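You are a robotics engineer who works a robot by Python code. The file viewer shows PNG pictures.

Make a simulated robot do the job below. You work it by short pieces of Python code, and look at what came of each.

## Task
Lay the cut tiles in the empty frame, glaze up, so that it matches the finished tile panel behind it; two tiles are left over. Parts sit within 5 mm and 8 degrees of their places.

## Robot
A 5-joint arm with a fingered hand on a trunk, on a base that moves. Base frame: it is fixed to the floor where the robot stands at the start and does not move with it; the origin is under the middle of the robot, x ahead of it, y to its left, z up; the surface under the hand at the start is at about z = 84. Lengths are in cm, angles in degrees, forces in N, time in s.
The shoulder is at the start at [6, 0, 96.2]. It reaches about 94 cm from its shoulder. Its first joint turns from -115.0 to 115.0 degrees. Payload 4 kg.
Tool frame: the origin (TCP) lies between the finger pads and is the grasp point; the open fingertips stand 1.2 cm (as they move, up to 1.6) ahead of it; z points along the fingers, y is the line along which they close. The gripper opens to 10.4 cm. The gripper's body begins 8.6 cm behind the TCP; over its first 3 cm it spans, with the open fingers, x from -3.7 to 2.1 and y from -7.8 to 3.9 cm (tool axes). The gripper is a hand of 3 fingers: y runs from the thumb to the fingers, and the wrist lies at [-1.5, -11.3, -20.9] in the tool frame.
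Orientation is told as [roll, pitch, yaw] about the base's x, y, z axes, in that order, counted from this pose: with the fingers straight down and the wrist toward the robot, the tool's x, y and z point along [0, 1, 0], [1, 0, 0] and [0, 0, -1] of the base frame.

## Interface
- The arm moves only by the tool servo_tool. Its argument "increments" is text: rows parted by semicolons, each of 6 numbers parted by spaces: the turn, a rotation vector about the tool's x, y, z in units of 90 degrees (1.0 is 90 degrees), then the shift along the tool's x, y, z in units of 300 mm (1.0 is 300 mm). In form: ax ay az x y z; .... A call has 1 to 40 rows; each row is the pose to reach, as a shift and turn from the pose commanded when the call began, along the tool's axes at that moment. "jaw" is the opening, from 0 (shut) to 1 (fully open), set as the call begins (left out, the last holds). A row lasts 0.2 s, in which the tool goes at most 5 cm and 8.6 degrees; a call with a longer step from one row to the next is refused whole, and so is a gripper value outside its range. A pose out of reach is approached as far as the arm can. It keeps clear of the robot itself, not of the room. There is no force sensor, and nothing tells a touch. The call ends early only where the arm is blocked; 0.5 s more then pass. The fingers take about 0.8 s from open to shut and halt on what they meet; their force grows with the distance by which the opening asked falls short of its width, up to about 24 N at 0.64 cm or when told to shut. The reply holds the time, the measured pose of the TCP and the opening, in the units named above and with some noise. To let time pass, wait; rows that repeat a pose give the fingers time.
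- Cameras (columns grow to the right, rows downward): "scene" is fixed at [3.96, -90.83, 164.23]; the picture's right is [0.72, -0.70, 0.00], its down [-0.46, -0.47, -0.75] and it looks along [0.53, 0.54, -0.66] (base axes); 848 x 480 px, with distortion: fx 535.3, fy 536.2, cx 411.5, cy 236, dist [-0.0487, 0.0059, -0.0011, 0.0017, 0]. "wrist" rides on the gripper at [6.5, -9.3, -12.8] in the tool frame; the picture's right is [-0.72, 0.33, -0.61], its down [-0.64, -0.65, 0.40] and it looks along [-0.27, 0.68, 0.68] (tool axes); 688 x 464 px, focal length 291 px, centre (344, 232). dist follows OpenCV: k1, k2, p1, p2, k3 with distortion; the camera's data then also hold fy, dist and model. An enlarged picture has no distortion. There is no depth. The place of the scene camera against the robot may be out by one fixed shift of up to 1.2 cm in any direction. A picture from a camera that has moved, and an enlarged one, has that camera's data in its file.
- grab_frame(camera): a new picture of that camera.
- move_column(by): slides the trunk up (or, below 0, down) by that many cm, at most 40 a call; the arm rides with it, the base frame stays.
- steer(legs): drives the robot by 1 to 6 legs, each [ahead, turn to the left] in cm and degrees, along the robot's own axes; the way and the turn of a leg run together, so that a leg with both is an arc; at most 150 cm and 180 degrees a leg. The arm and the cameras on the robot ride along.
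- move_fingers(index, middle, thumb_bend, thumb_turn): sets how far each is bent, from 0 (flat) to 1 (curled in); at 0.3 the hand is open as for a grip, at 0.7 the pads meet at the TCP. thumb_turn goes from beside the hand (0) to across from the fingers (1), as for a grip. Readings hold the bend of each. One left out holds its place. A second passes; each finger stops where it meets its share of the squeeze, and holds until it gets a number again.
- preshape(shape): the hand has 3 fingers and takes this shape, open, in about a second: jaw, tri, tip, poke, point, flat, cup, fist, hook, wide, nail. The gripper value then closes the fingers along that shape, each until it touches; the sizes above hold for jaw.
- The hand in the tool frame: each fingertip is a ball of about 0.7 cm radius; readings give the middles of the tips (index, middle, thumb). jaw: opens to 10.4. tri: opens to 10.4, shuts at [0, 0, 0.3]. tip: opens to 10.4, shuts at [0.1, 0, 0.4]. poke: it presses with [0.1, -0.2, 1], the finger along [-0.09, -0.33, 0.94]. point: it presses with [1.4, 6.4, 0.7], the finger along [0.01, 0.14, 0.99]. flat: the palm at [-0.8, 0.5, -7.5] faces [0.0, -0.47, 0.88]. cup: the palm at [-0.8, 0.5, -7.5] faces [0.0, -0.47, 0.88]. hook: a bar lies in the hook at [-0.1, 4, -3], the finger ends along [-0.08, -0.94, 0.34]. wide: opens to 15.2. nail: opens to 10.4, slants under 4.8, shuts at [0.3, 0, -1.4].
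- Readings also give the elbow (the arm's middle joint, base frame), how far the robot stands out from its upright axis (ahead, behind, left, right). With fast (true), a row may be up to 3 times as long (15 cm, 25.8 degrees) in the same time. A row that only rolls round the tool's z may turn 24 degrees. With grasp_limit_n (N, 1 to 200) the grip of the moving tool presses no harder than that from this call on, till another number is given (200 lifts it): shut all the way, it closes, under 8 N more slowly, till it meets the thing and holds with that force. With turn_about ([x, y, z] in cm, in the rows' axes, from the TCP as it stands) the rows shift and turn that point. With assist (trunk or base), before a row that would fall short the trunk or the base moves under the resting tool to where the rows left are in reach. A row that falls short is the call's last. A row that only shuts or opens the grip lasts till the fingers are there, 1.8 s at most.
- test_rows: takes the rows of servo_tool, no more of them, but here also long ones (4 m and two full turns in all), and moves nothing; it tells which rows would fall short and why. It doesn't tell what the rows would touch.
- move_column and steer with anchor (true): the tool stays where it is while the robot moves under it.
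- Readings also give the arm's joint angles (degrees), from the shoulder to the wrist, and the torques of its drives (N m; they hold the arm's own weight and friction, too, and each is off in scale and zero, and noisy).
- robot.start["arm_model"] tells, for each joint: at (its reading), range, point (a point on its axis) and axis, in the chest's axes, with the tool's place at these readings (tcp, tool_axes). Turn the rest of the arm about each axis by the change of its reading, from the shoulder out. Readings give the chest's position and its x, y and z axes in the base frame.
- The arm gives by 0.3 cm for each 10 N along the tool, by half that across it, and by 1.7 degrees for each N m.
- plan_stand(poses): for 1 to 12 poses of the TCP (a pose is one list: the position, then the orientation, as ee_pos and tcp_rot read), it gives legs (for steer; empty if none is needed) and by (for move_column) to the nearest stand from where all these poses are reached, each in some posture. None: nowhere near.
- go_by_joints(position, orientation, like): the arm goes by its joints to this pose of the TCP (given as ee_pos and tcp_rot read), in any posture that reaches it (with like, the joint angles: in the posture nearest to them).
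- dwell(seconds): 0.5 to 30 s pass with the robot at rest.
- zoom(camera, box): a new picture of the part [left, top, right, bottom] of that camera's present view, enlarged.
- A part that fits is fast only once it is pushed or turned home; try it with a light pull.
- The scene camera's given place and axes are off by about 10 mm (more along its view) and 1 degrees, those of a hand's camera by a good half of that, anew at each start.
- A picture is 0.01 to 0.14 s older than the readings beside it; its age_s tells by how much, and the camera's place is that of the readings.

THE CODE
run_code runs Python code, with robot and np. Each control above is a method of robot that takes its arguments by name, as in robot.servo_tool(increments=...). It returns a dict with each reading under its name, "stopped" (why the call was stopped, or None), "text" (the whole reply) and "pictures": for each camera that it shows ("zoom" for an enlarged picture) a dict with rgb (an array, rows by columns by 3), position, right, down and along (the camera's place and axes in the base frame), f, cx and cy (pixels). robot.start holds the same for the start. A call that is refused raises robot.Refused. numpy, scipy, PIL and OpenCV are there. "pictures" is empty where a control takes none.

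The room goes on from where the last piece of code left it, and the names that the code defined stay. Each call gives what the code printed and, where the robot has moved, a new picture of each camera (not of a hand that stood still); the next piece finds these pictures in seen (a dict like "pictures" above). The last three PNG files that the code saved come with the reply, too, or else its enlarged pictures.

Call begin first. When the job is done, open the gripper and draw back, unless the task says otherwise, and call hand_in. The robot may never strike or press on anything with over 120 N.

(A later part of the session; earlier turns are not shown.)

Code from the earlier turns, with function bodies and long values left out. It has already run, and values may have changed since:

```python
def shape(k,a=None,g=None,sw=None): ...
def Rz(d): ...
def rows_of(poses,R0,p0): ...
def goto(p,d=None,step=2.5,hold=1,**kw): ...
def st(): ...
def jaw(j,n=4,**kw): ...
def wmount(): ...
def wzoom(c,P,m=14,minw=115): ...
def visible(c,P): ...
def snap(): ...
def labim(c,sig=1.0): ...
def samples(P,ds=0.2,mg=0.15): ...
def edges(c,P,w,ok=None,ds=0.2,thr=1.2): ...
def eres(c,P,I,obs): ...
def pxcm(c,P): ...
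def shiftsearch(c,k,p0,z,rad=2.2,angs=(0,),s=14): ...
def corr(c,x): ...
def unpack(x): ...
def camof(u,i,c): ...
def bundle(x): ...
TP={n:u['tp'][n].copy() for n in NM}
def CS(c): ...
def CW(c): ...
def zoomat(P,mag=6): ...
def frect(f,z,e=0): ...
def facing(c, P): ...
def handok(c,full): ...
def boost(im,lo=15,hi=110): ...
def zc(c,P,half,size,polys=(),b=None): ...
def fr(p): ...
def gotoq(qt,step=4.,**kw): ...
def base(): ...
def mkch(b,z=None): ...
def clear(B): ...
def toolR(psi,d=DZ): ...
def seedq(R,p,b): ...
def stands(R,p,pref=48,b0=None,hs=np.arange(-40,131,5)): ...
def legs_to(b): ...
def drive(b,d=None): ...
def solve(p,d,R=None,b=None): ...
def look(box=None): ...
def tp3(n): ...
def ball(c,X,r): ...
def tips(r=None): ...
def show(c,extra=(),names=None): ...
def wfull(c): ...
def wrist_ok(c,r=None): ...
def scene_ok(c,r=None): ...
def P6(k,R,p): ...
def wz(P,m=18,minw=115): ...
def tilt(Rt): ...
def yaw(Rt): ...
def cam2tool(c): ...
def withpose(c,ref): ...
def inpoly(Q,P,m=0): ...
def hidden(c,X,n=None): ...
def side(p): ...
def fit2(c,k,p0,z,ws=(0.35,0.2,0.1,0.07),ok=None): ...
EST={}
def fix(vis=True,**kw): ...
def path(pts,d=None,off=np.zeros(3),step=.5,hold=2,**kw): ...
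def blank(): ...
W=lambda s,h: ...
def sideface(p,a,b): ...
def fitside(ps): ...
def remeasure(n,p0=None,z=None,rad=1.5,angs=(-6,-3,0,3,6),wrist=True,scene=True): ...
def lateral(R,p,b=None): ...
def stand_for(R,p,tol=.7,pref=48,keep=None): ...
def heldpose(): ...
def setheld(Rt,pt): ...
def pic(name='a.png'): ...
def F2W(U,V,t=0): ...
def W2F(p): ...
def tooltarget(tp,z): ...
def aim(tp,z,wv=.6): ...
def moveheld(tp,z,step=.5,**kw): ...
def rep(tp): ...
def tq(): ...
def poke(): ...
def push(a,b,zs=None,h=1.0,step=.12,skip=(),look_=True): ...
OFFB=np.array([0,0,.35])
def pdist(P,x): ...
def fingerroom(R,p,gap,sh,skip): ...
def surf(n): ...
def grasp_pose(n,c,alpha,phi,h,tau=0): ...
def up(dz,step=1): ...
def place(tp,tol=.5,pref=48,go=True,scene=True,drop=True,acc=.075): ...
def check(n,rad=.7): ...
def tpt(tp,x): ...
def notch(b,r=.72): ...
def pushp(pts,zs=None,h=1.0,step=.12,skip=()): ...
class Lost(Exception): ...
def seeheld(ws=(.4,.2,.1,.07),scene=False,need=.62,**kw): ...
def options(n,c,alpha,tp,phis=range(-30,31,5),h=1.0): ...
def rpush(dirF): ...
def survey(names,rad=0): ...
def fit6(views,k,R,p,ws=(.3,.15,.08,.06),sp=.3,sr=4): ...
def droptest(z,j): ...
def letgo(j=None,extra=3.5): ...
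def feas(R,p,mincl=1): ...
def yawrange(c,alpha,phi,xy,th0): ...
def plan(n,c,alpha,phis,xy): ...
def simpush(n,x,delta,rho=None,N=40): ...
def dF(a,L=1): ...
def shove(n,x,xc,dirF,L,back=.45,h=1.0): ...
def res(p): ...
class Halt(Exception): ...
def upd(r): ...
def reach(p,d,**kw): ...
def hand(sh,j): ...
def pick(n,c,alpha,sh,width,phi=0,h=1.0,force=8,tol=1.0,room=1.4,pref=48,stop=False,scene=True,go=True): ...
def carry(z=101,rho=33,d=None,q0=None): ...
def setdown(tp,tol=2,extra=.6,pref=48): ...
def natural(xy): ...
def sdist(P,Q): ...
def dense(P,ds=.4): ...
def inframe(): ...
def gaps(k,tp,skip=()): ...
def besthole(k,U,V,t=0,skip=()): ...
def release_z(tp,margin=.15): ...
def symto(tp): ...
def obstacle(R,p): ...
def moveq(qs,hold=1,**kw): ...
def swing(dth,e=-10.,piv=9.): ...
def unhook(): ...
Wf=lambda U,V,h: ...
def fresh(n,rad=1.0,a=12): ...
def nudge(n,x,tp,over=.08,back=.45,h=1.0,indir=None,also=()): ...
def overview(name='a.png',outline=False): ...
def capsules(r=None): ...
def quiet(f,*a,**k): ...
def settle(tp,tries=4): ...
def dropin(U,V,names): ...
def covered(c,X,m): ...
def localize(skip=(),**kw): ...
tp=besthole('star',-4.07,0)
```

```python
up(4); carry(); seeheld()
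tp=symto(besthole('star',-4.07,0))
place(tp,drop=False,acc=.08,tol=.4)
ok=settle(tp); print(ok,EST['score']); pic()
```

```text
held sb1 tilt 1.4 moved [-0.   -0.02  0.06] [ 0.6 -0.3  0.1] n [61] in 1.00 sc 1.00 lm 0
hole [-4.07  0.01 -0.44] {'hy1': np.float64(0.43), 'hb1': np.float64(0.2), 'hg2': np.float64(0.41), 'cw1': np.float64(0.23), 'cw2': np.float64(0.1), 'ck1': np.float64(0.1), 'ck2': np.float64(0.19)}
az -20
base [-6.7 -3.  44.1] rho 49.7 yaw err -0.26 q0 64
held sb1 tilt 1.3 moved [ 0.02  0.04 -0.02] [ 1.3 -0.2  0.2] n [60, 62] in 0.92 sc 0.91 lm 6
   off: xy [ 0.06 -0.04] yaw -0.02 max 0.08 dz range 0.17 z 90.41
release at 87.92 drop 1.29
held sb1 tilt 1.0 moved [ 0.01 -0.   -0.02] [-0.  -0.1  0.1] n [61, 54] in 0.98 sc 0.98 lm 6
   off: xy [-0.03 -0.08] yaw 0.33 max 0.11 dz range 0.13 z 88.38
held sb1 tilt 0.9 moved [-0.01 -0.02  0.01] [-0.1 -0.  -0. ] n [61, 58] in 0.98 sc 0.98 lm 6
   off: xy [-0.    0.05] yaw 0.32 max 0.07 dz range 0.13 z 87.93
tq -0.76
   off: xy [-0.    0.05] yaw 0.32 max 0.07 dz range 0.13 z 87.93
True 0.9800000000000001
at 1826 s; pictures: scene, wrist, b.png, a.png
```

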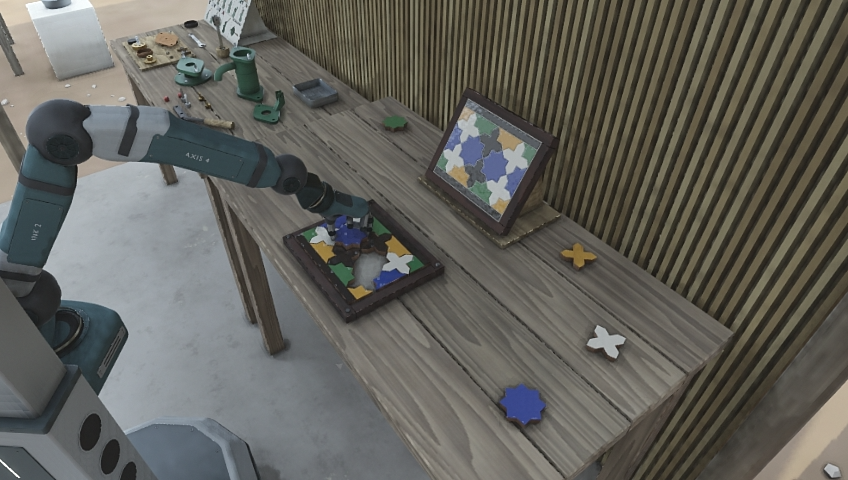

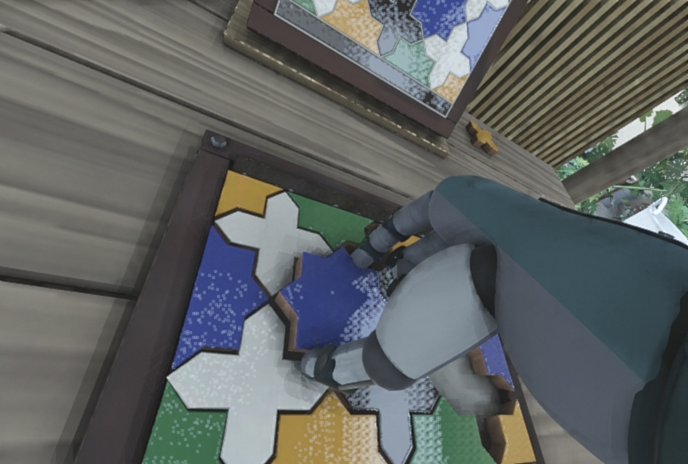

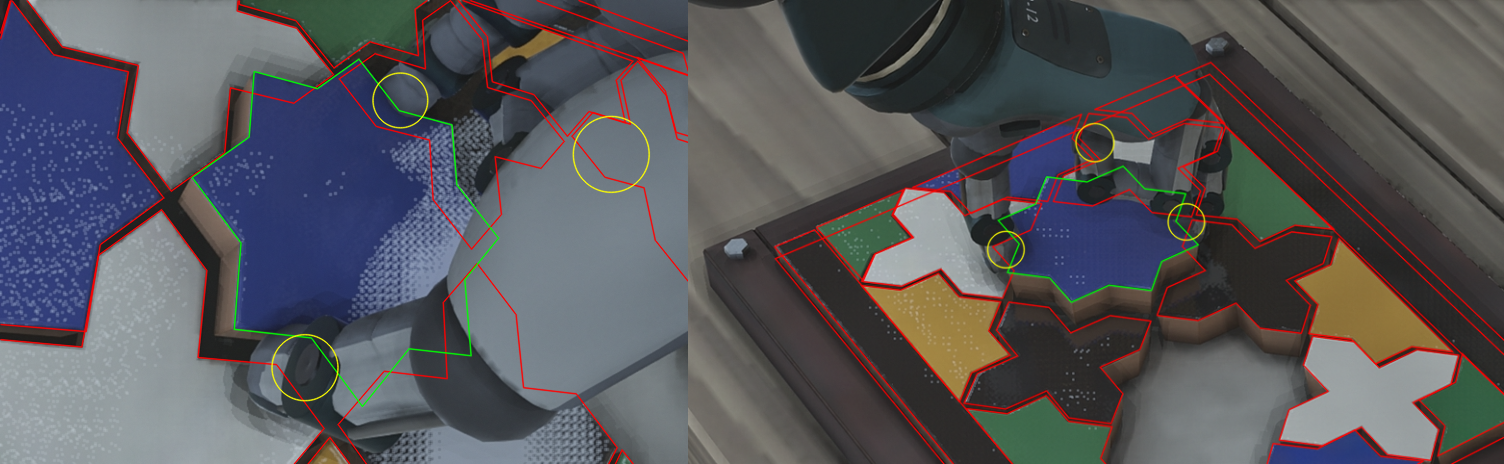

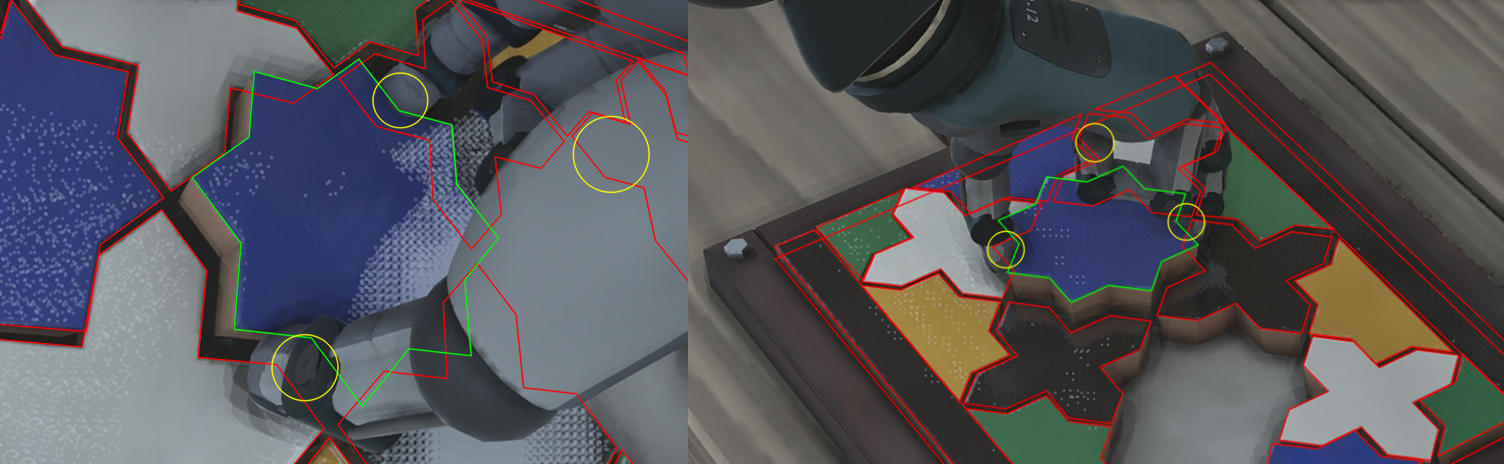

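```python
moveheld(tp,87.83,step=.1); seeheld(scene=True,ws=(.2,.1,.07)); e=rep(tp); print(tq())
if e<.12: letgo()
```

```text
held sb1 tilt 1.1 moved [ 0.01  0.01 -0.01] [ 0.2 -0.1  0. ] n [61, 57] in 0.94 sc 0.94 lm 6
   off: xy [ 0.1  -0.03] yaw 0.35 max 0.12 dz range 0.16 z 87.86
-0.72
at 1827 s; pictures: scene, wrist, 3374_zoom.png, 3375_zoom.png, 3376_zoom.png
```

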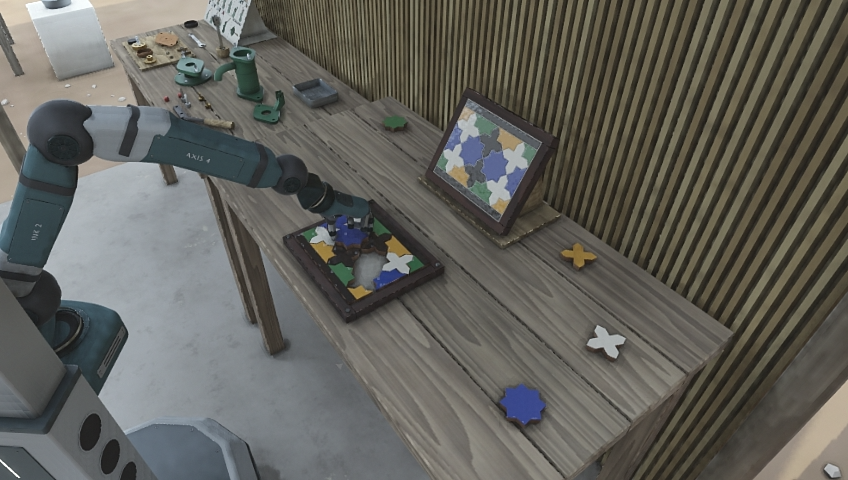

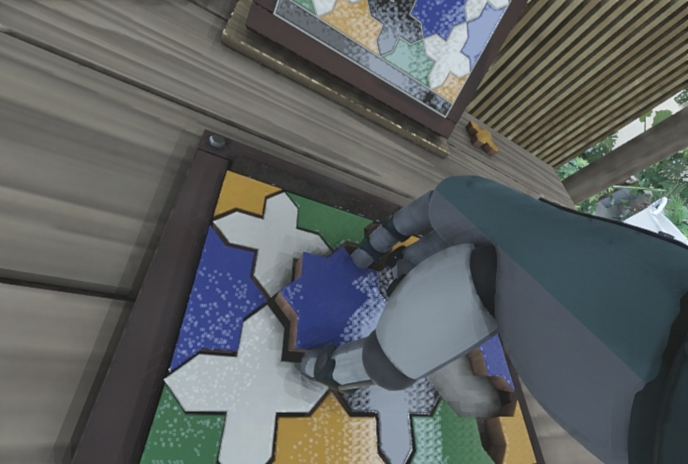

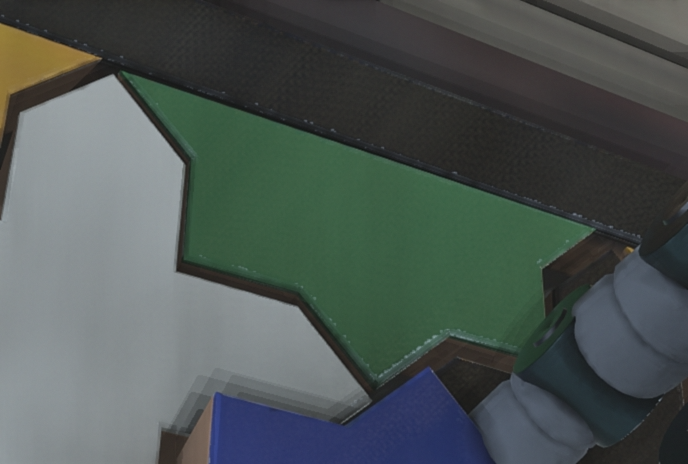

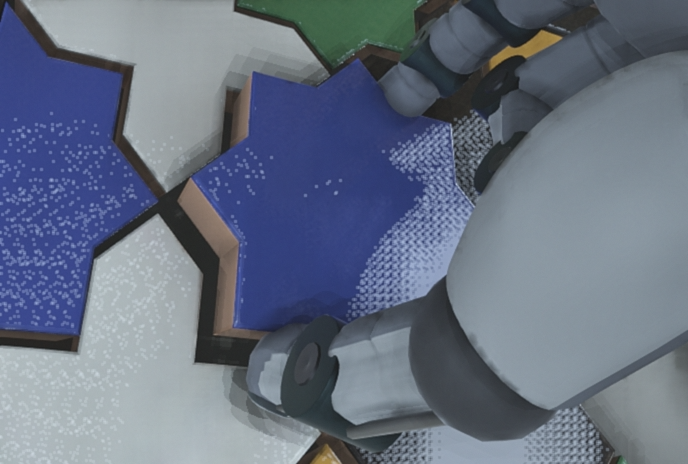

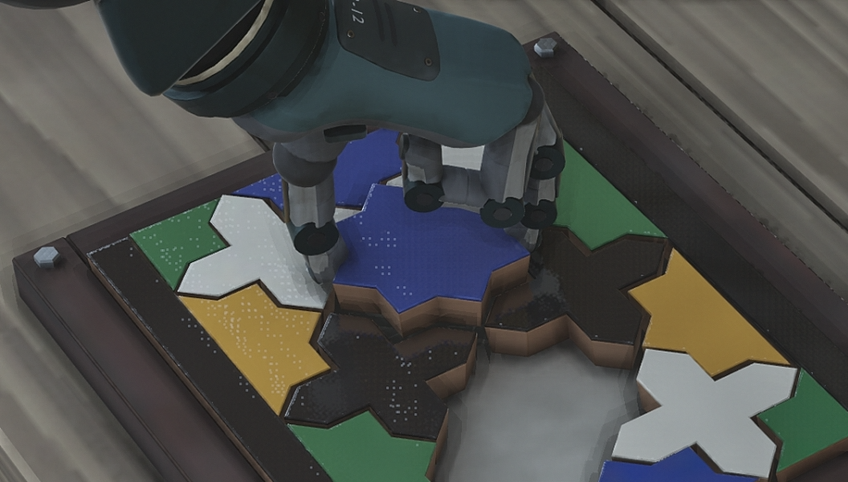

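```python
for i in range(4):
    moveheld(tp,87.84,step=.1); seeheld(scene=True,ws=(.2,.1,.07)); e=rep(tp); print(tq())
    if e<.09: break
if e<.11: letgo()
```

```text
held sb1 tilt 0.9 moved [-0.01  0.    0.04] [-0.3  0.2 -0.1] n [61, 55] in 0.97 sc 0.97 lm 6
   off: xy [-0.06 -0.03] yaw 0.29 max 0.09 dz range 0.12 z 87.79
-0.62
sb1 at [ 55.879 -18.146  -8.646] n [128, 100] in 1.00
  free fit: dz 0.01 tilt 0.0 n [128, 100] in 0.99 | in frame [-4.09 -0.06 89.86]
at 1832 s; pictures: scene, wrist, a.png
```

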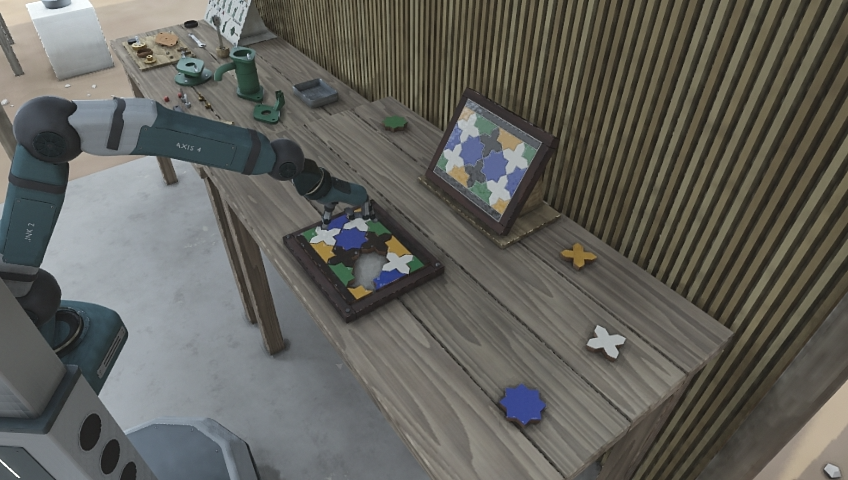

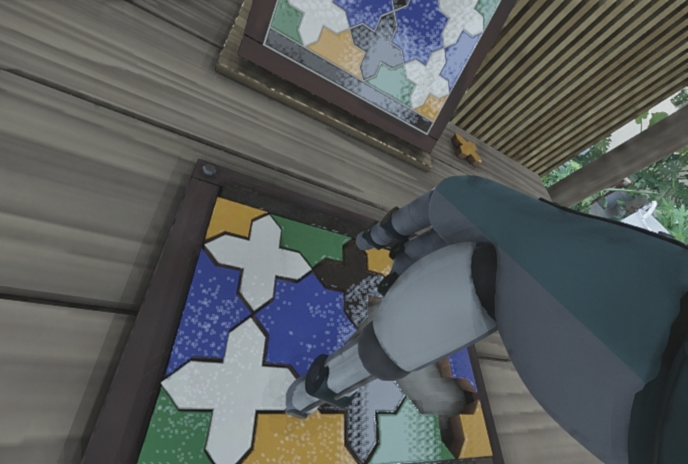

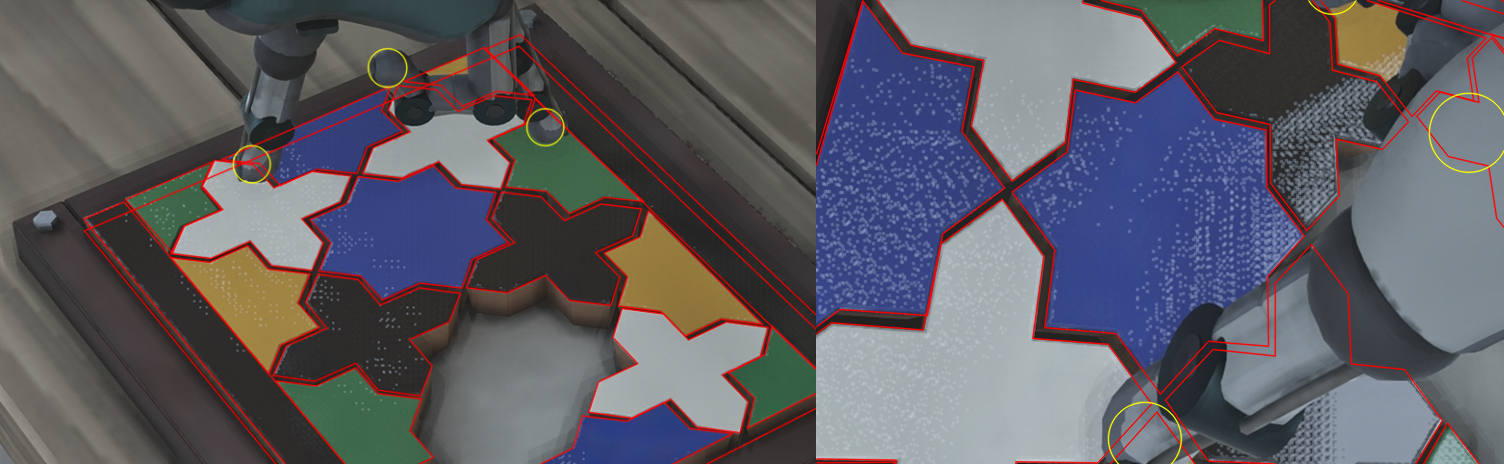

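```python
up(4)
old=TP['cw4'].copy()
for xy,yw in [((55,-50),20),((55,-50),25),((55,-50),30),((55,-50),15)]:
    TP['cw4']=np.r_[xy,yw]
    a=feas(*grasp_pose('cw4',(0,0),-45,22,1.0)); b=feas(*grasp_pose('cw4',(0,0),-45,-10,1.2))
    print(xy,yw,None if a is None else np.round(a[2:5]),None if b is None else np.round(b[2:5]))
TP['cw4']=old
plan('cw4',(0,0),-45,[20,22,25],(55,-50))
pick('cw4',(0,0),-45,'tip',3.75,phi=22,h=1.0,tol=1.5); pic()
```

```text
(55, -50) 20 [ 58. -51.   5.] [ 48. -12.   6.]
(55, -50) 25 [ 53. -46.   5.] [39. -7.  4.]
(55, -50) 30 [ 49. -41.   5.] [44. -2.  5.]
(55, -50) 15 [ 62. -56.   4.] [ 48. -17.  11.]
cw4 phi 20 pick az -13 rho 57 cl 4 yaw now 57 place range [ 9. 81.]
cw4 phi 22 pick az -15 rho 58 cl 5 yaw now 57 place range [12. 84.]
cw4 phi 25 pick az -18 rho 57 cl 3 yaw now 57 place range [15. 87.]
room ['sb2 14.4 rail 34.9', 'cy 16.7 rail 35.1'] obst 17.9
drove [[0.0, -126.3], [46.6, 0.0], [0.0, 42.2]] err [ 0.003 -0.09   0.877]
base [ -0.4 -49.3 -39.1] rho 57.9 yaw err 0.00 q0 -24
at grasp: err [ 0.04  0.01 -0.07] yaw err 0.2 tq -0.76 -0.74 ['cw4', 'cy']
gap 3.25 [-0.01, 2.21, 0.51] [0.03, -2.49, 0.33]
held cw4 tilt 2.3 moved [ 0.02  0.12 -0.04] [-2.2 -0.1  0.5] n [58, 49] in 0.81 sc 0.83 lm 1
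at 1863 s; pictures: scene, wrist, a.png
```

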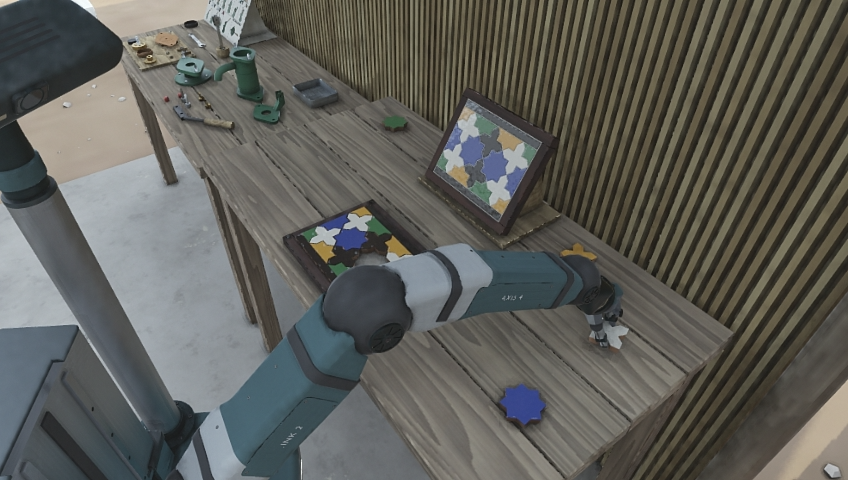

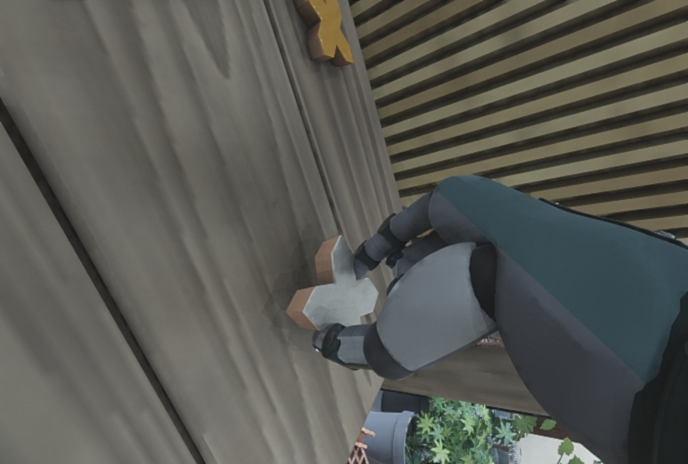

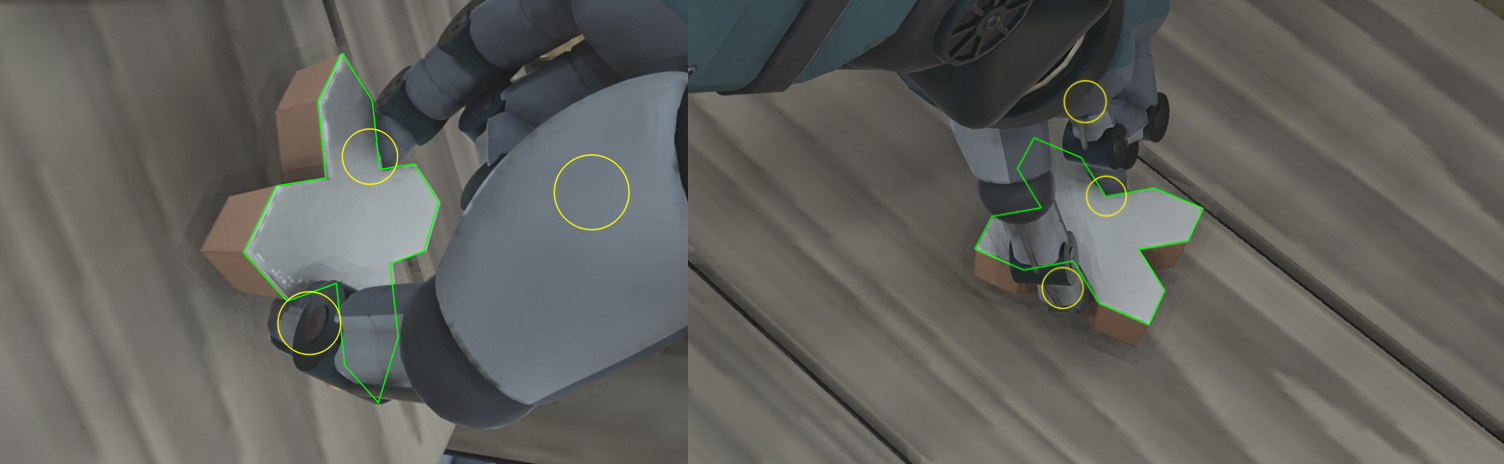

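```python
setdown(np.array([56,-51,22.]),tol=3)
```

```text
drove [[0.0, -57.8], [-47.3, 0.0], [0.0, 106.9]] err [-0.362  0.841  1.648]
base [ 5.  -1.6 11.6] rho 55.0 yaw err -0.41 q0 59
held cw4 tilt 4.9 moved [0.09 0.04 0.14] [-4.6  1.6 -1. ] n [53, 57] in 0.76 sc 0.70 lm 2
held cw4 tilt 2.2 moved [ 0.01 -0.09 -0.08] [-0.1 -0.  -0.1] n [52, 58] in 0.98 sc 0.99 lm 2
held cw4 tilt 2.0 moved [0.   0.02 0.01] [ 0.1 -0.1  0. ] n [50, 57] in 0.98 sc 0.97 lm 2
   off: xy [ 0.1  -0.08] yaw -3.99 max 0.39 dz range 0.26 z 85.55
tq -0.61
cw4 at [ 56.062 -51.118  18.072] n [108, 116] in 0.99
  free fit: dz -0.01 tilt 0.2 n [108, 116] in 0.97 | in frame [ 28.49   4.99 116.57]
at 1895 s; pictures: scene, wrist, a.png
```

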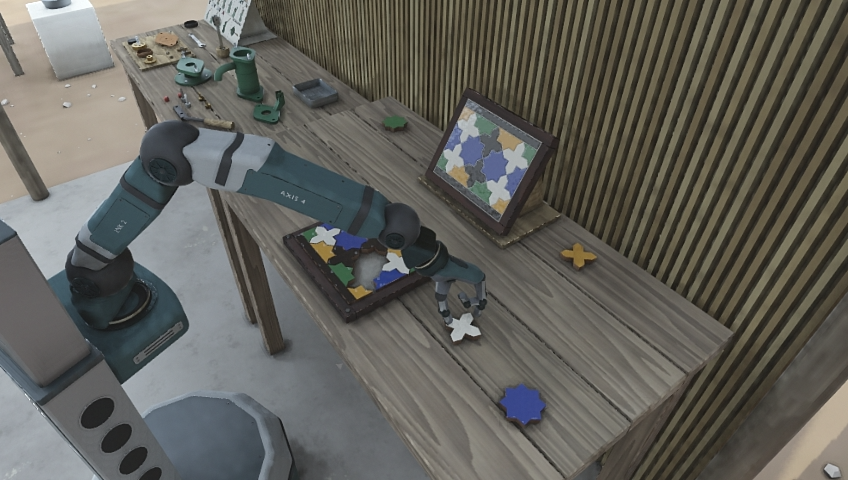

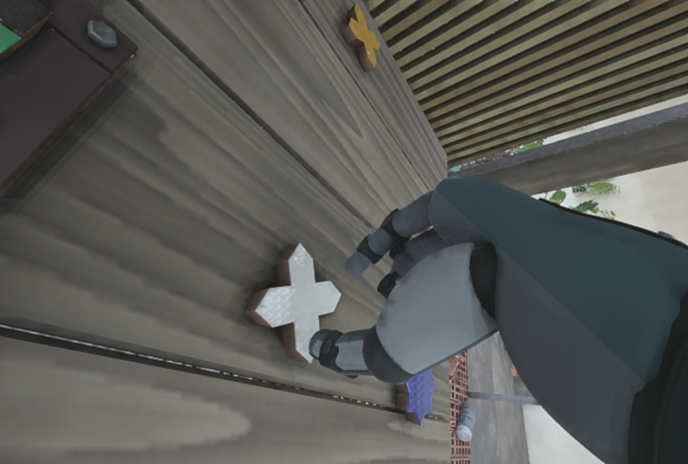

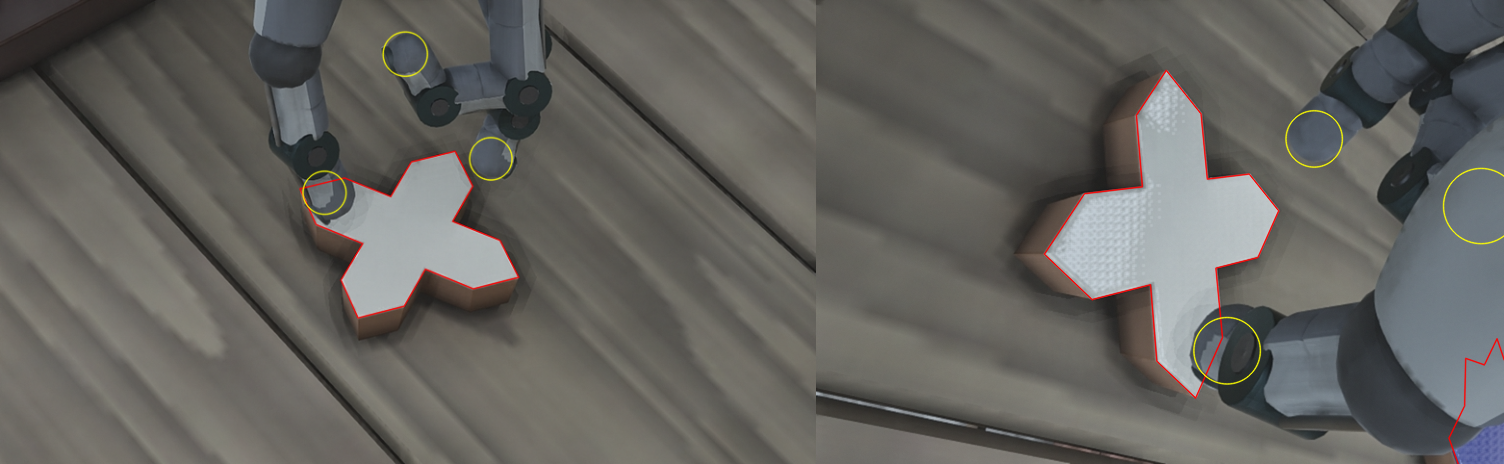

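```python
up(4)
tp=besthole('cross',8.1,-4.1)
pick('cw4',(0,0),-45,'tip',3.75,phi=-10,h=1.2,tol=1.0); pic()
```

```text
hole [ 8.05 -4.09  0.22] {'qy2': np.float64(0.12), 'hg1': np.float64(0.11), 'hb2': np.float64(0.14), 'cw3': np.float64(0.4), 'ck2': np.float64(0.29), 'st2': np.float64(0.19)}
room ['hb2 15.4 rail 13.0', 'sb2 14.8 rail 15.3'] obst 23.3
drove [[0.0, 61.5], [-43.1, 0.0], [0.0, -33.1]] err [0.239 0.029 0.01 ]
base [ -7.3 -42.8  40. ] rho 47.8 yaw err -0.10 q0 54
at grasp: err [-0.01 -0.01 -0.02] yaw err -0.1 tq -0.7 -0.59 ['cw4', 'cy', 'sb2']
gap 3.49 [-0.01, 2.4, 0.4] [0.03, -2.46, 0.33]
held cw4 tilt 0.3 moved [ 0.09 -0.02  0.07] [0.3 0.1 0.4] n [54, 47] in 0.97 sc 0.95 lm 2
at 1918 s; pictures: scene, wrist, a.png
```

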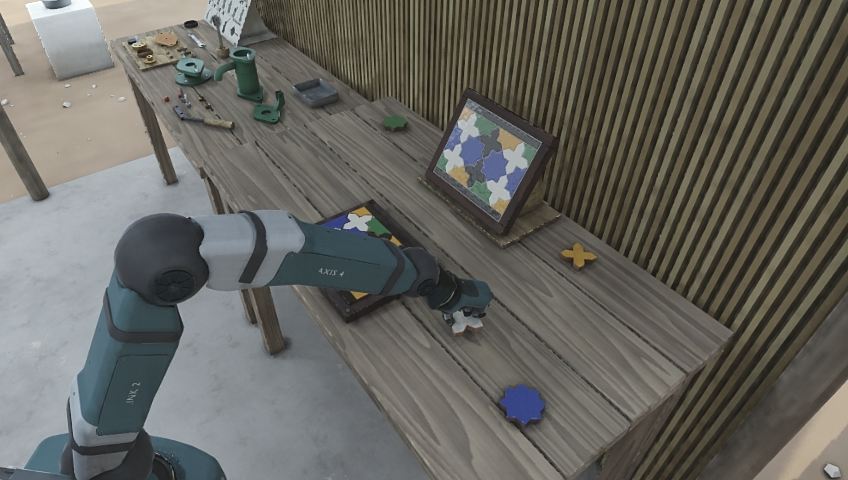

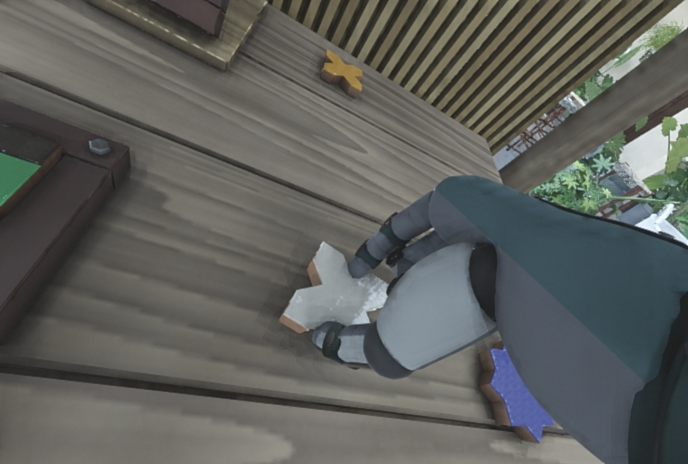

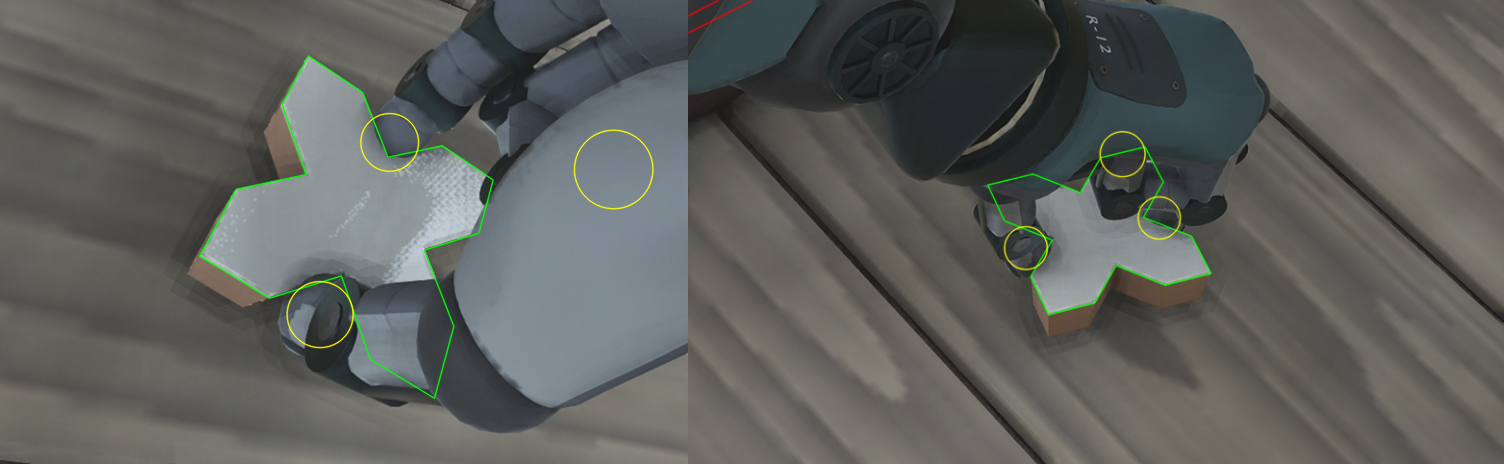

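```python
tp=dropin(8.1,-4.13,[])
```

```text
hole [ 8.05 -4.09  0.22] {'qy2': np.float64(0.12), 'hg1': np.float64(0.11), 'hb2': np.float64(0.14), 'cw3': np.float64(0.4), 'ck2': np.float64(0.29), 'st2': np.float64(0.19)}
az -41
drove [[0.0, 42.9], [47.6, 0.0], [0.0, -43.0]] err [ 0.643  0.695 -1.052]
release at 87.9 drop 1.27
held cw4 tilt 0.4 moved [-0.04 -0.07 -0.01] [-0.9  0.9  1.5] n [54, 47] in 0.92 sc 0.93 lm 6
   off: xy [ 0.05 -0.05] yaw 1.93 max 0.19 dz range 0.05 z 87.94
tq -0.76
held cw4 tilt 1.1 moved [ 0.01  0.01 -0.  ] [ 0.2 -0.2 -0.3] n [54, 48] in 0.95 sc 0.95 lm 6
   off: xy [ 0.02 -0.01] yaw 0.03 max 0.02 dz range 0.13 z 87.95
cw4 at [ 50.226 -29.608  -8.153] n [136, 110] in 0.98
  free fit: dz 0.00 tilt 0.0 n [136, 110] in 1.00 | in frame [ 8.08 -3.96 90.35]
at 1944 s; pictures: scene, wrist, b.png, a.png
```

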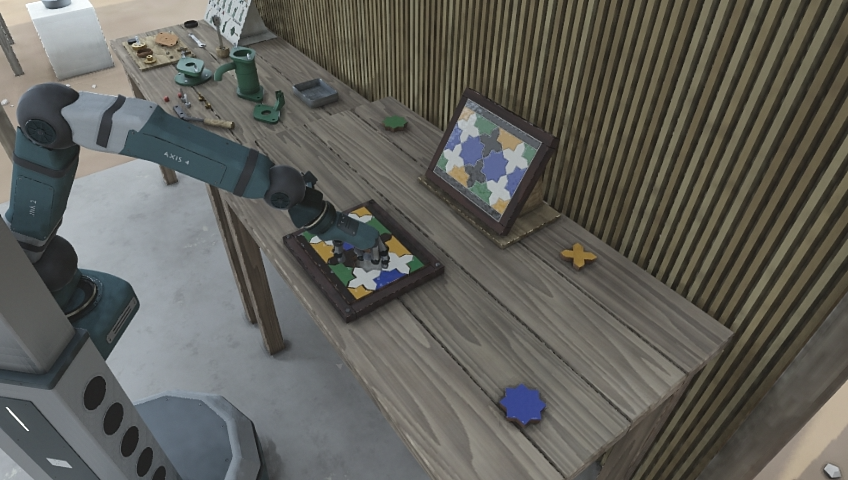

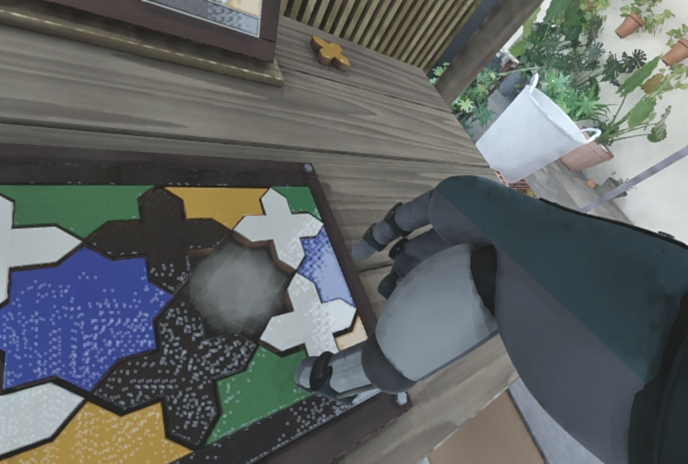

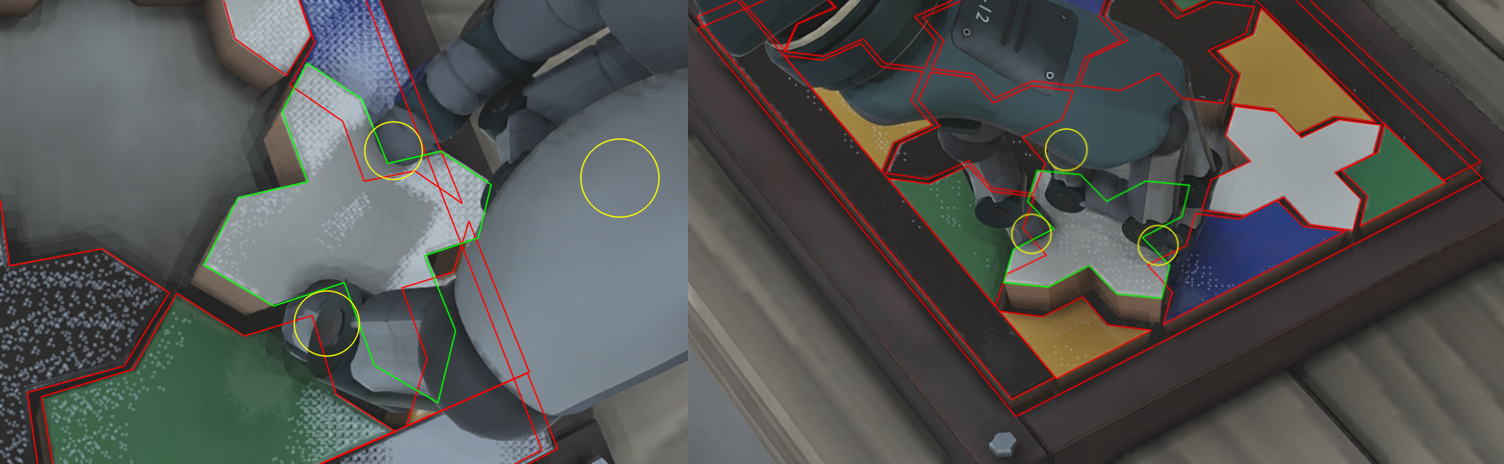

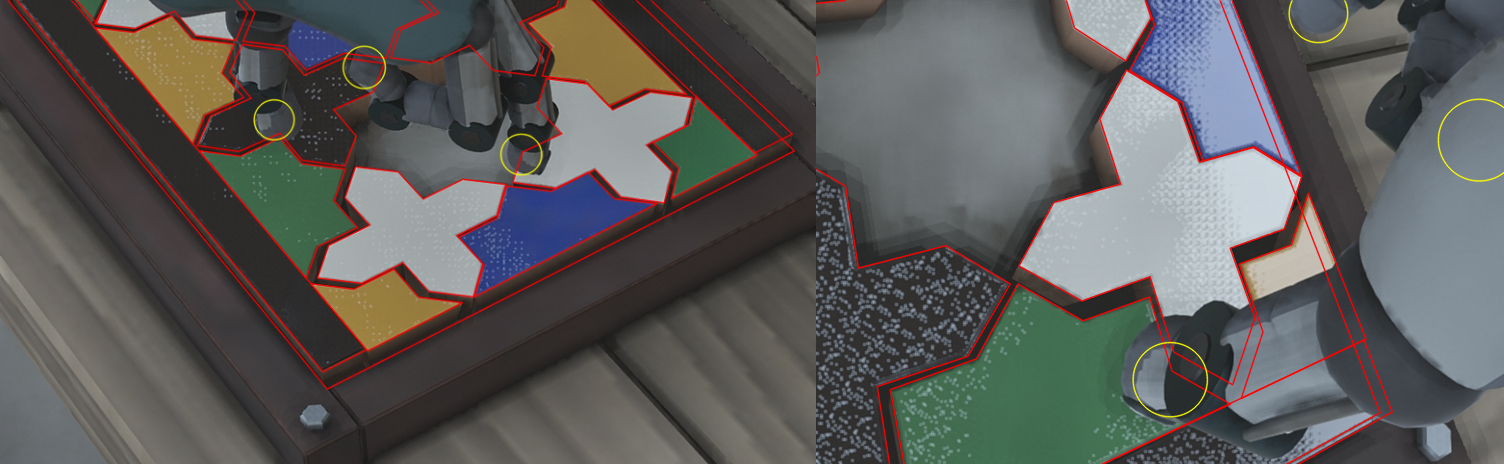

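```python
up(4); carry()
survey(['cw3','cw4','ck1','ck2','hb2','hg1','hy2','sb1'])
tp=besthole('star',4.07,0)
overview('a.png',outline=True)
```

```text
cw3 [ 8.19  4.15 88.95] in 1.00 moved 0.00
cw4 [ 8.08 -3.97 90.36] in 0.99 moved 0.01
ck1 hidden
ck2 hidden
hb2 [12.05 -0.05 90.23] in 0.87 moved 0.02
hg1 [ 4.01 -8.27 -0.2 ] in 1.00 moved 0.01
hy2 [  4.12   8.11 179.2 ] in 1.00 moved 0.00
sb1 [-4.1  -0.07 89.91] in 0.98 moved 0.01
hole [ 4.03 -0.01  0.61] {'hg1': np.float64(0.4), 'hy2': np.float64(0.27), 'hb2': np.float64(0.19), 'ck1': np.float64(0.1), 'cw3': np.float64(0.23), 'cw4': np.float64(0.09), 'ck2': np.float64(0.12), 'sb1': np.float64(0.27)}
at 1946 s; pictures: scene, wrist, a.png
```

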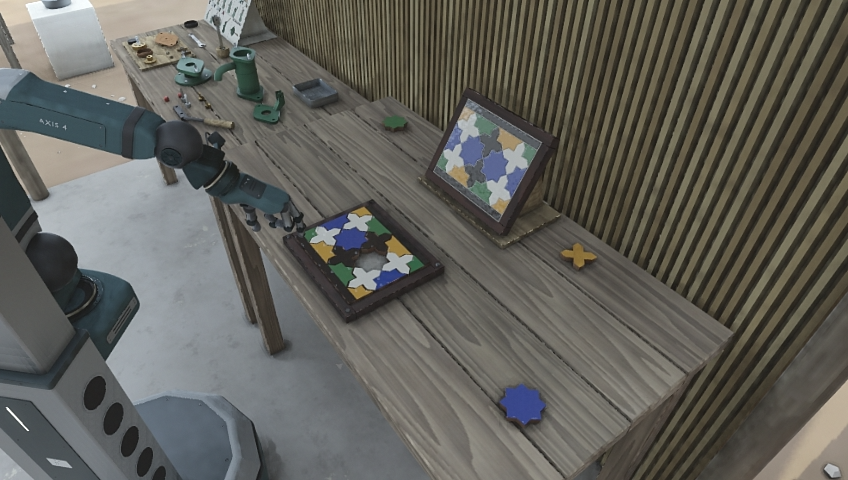

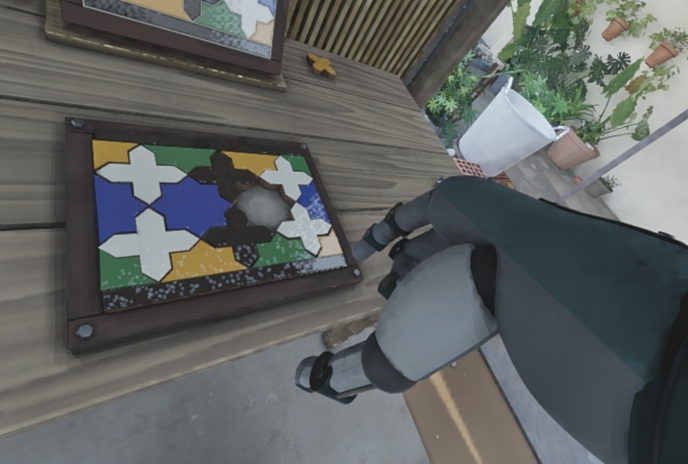

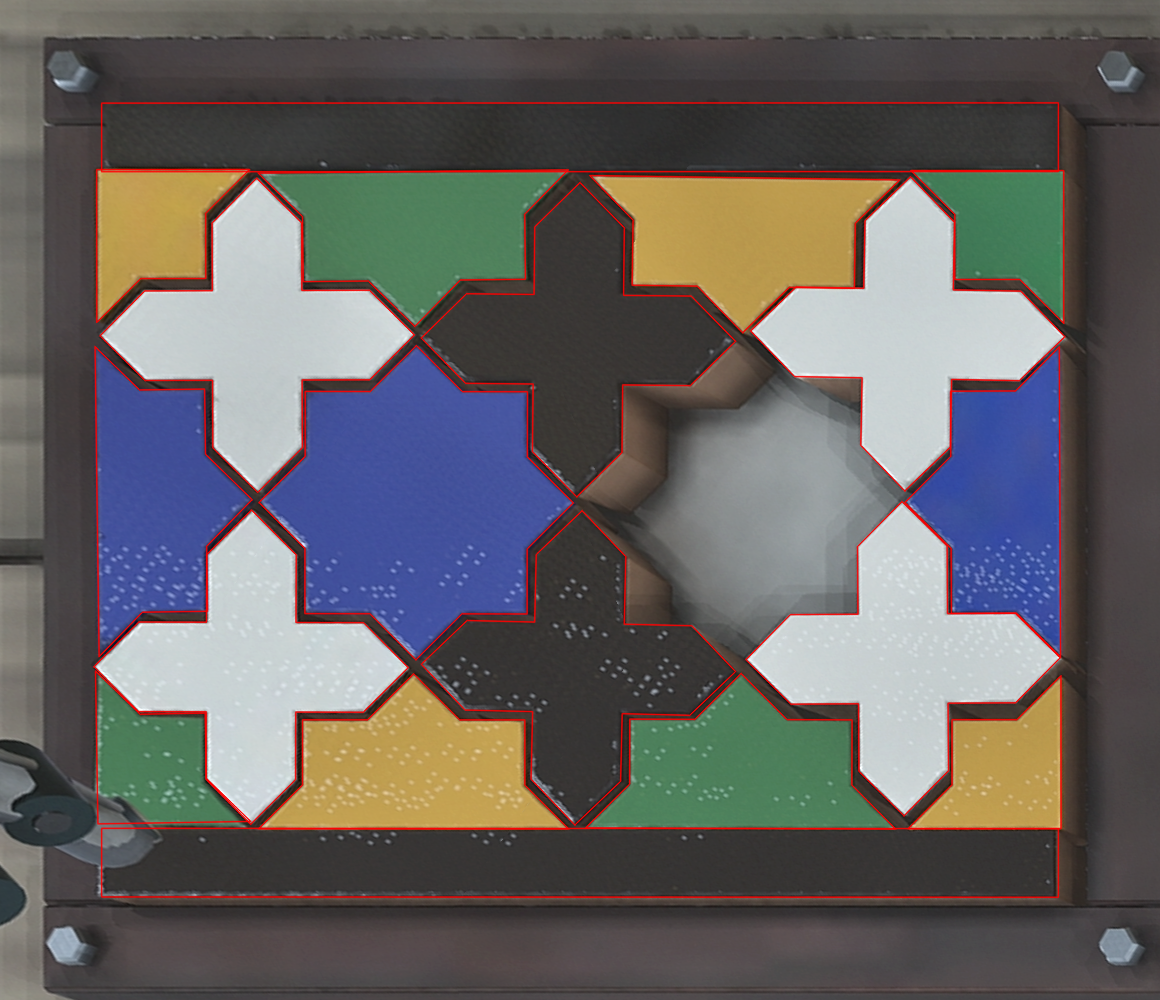

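```python
for al in (-67.5,-112.5):
    plan('sb2',(0,0),al,[-15,-10,-5,0],tp[:2])
pick('sb2',(0,0),-112.5,'tip',6.15,phi=-10,h=1.15,tol=1.0,room=1.4); pic()
```

```text
sb2 phi -15 pick None yaw now 41 place range None
sb2 phi -10 pick None yaw now 41 place range None
sb2 phi -5 pick az -20 rho 48 cl 3 yaw now 41 place range [-1. 92.]
sb2 phi 0 pick az -27 rho 48 cl 4 yaw now 41 place range [  5. 101.]
sb2 phi -15 pick az -53 rho 54 cl 5 yaw now 41 place range [ 29. 125.]
sb2 phi -10 pick az -59 rho 62 cl 5 yaw now 41 place range [ 38. 131.]
sb2 phi -5 pick None yaw now 41 place range None
sb2 phi 0 pick None yaw now 41 place range None
room ['hb2 30.8 rail 28.5', 'cy 36.8 rail 37.0'] obst 35.0
drove [[0.0, -102.4], [14.1, 0.0], [0.0, 73.5]] err [-0.753 -0.124 -2.461]
base [ 4.  -8.2  7.5] rho 62.0 yaw err 0.75 q0 66
at grasp: err [ 0.02 -0.02  0.03] yaw err 0.4 tq -0.71 -0.59 ['sb2']
gap 5.52 [0.0, 3.35, 0.38] [-0.04, -3.75, 0.32]
held sb2 tilt 0.8 moved [ 0.02 -0.01  0.16] [ 0.6 -0.7  0.3] n [59, 45] in 0.99 sc 0.95 lm 0
at 1975 s; pictures: scene, wrist, a.png
```

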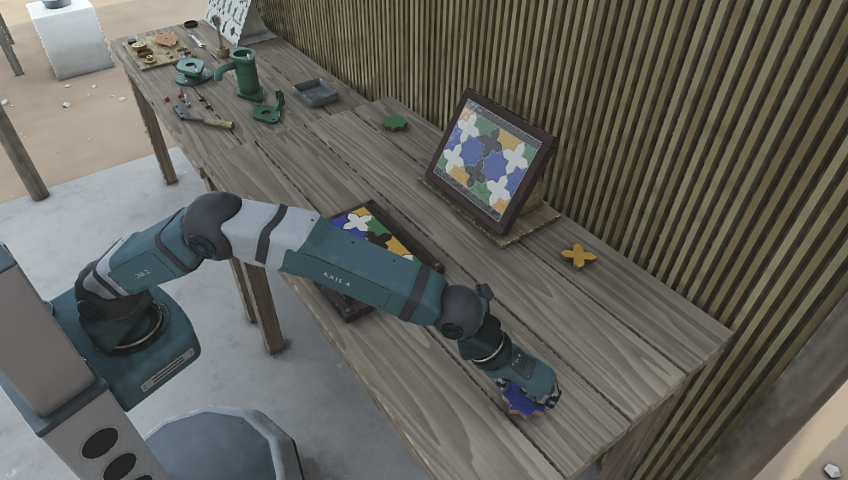

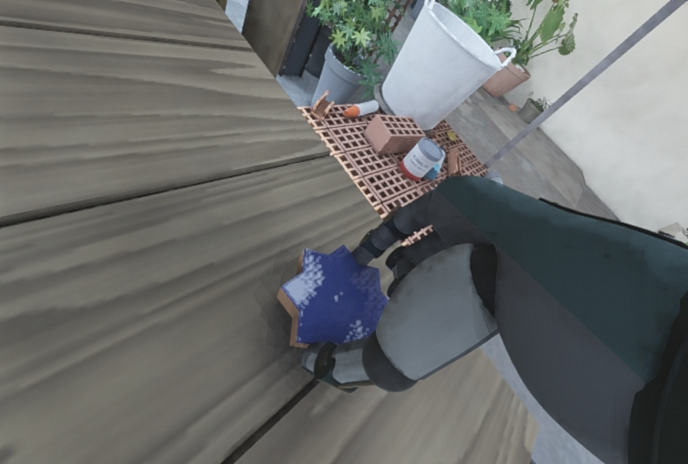

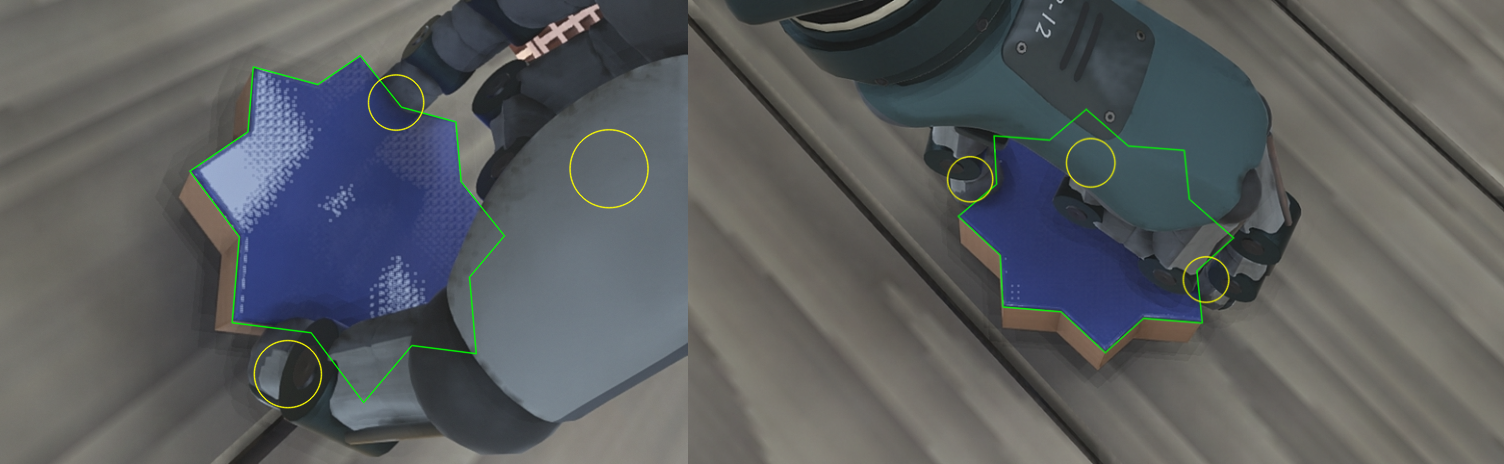

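```python
up(4); carry(); seeheld()
tp=symto(besthole('star',4.07,0))
place(tp,drop=False,acc=.07,tol=.4)
ok=settle(tp); print(ok,EST['score']); pic()
```

```text
held sb2 tilt 0.9 moved [ 0.06 -0.03 -0.09] [-0.3 -0.1  0. ] n [62] in 0.98 sc 1.03 lm 2
hole [ 4.03 -0.01  0.61] {'hg1': np.float64(0.4), 'hy2': np.float64(0.27), 'hb2': np.float64(0.19), 'ck1': np.float64(0.1), 'cw3': np.float64(0.23), 'cw4': np.float64(0.09), 'ck2': np.float64(0.12), 'sb1': np.float64(0.27)}
az -18
base [-10.6 -10.2   7.5] rho 49.5 yaw err 0.08 q0 26
held sb2 tilt 0.6 moved [ 0.03  0.03 -0.01] [ 0.7 -0.4 -0.6] n [61, 44] in 1.00 sc 1.02 lm 6
   off: xy [ 0.07 -0.23] yaw -0.42 max 0.26 dz range 0.08 z 90.49
release at 87.87 drop 1.24
held sb2 tilt 0.5 moved [-0.   -0.01 -0.  ] [0.  0.1 0.3] n [57, 42] in 1.00 sc 1.00 lm 6
   off: xy [-0.06  0.03] yaw 0.39 max 0.09 dz range 0.07 z 88.40
held sb2 tilt 0.5 moved [-0.01  0.01  0.02] [ 0.  -0.1  0. ] n [59, 42] in 1.00 sc 1.00 lm 6
   off: xy [ 0.02 -0.04] yaw 0.30 max 0.06 dz range 0.06 z 87.97
held sb2 tilt 0.8 moved [-0.01  0.    0.01] [ 0.1 -0.   0. ] n [60, 44] in 1.00 sc 1.00 lm 6
   off: xy [-0.05  0.04] yaw -0.09 max 0.07 dz range 0.11 z 87.91
tq -0.76
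   off: xy [-0.05  0.04] yaw -0.09 max 0.07 dz range 0.11 z 87.91
True 1.0
at 1989 s; pictures: scene, wrist, b.png, a.png
```

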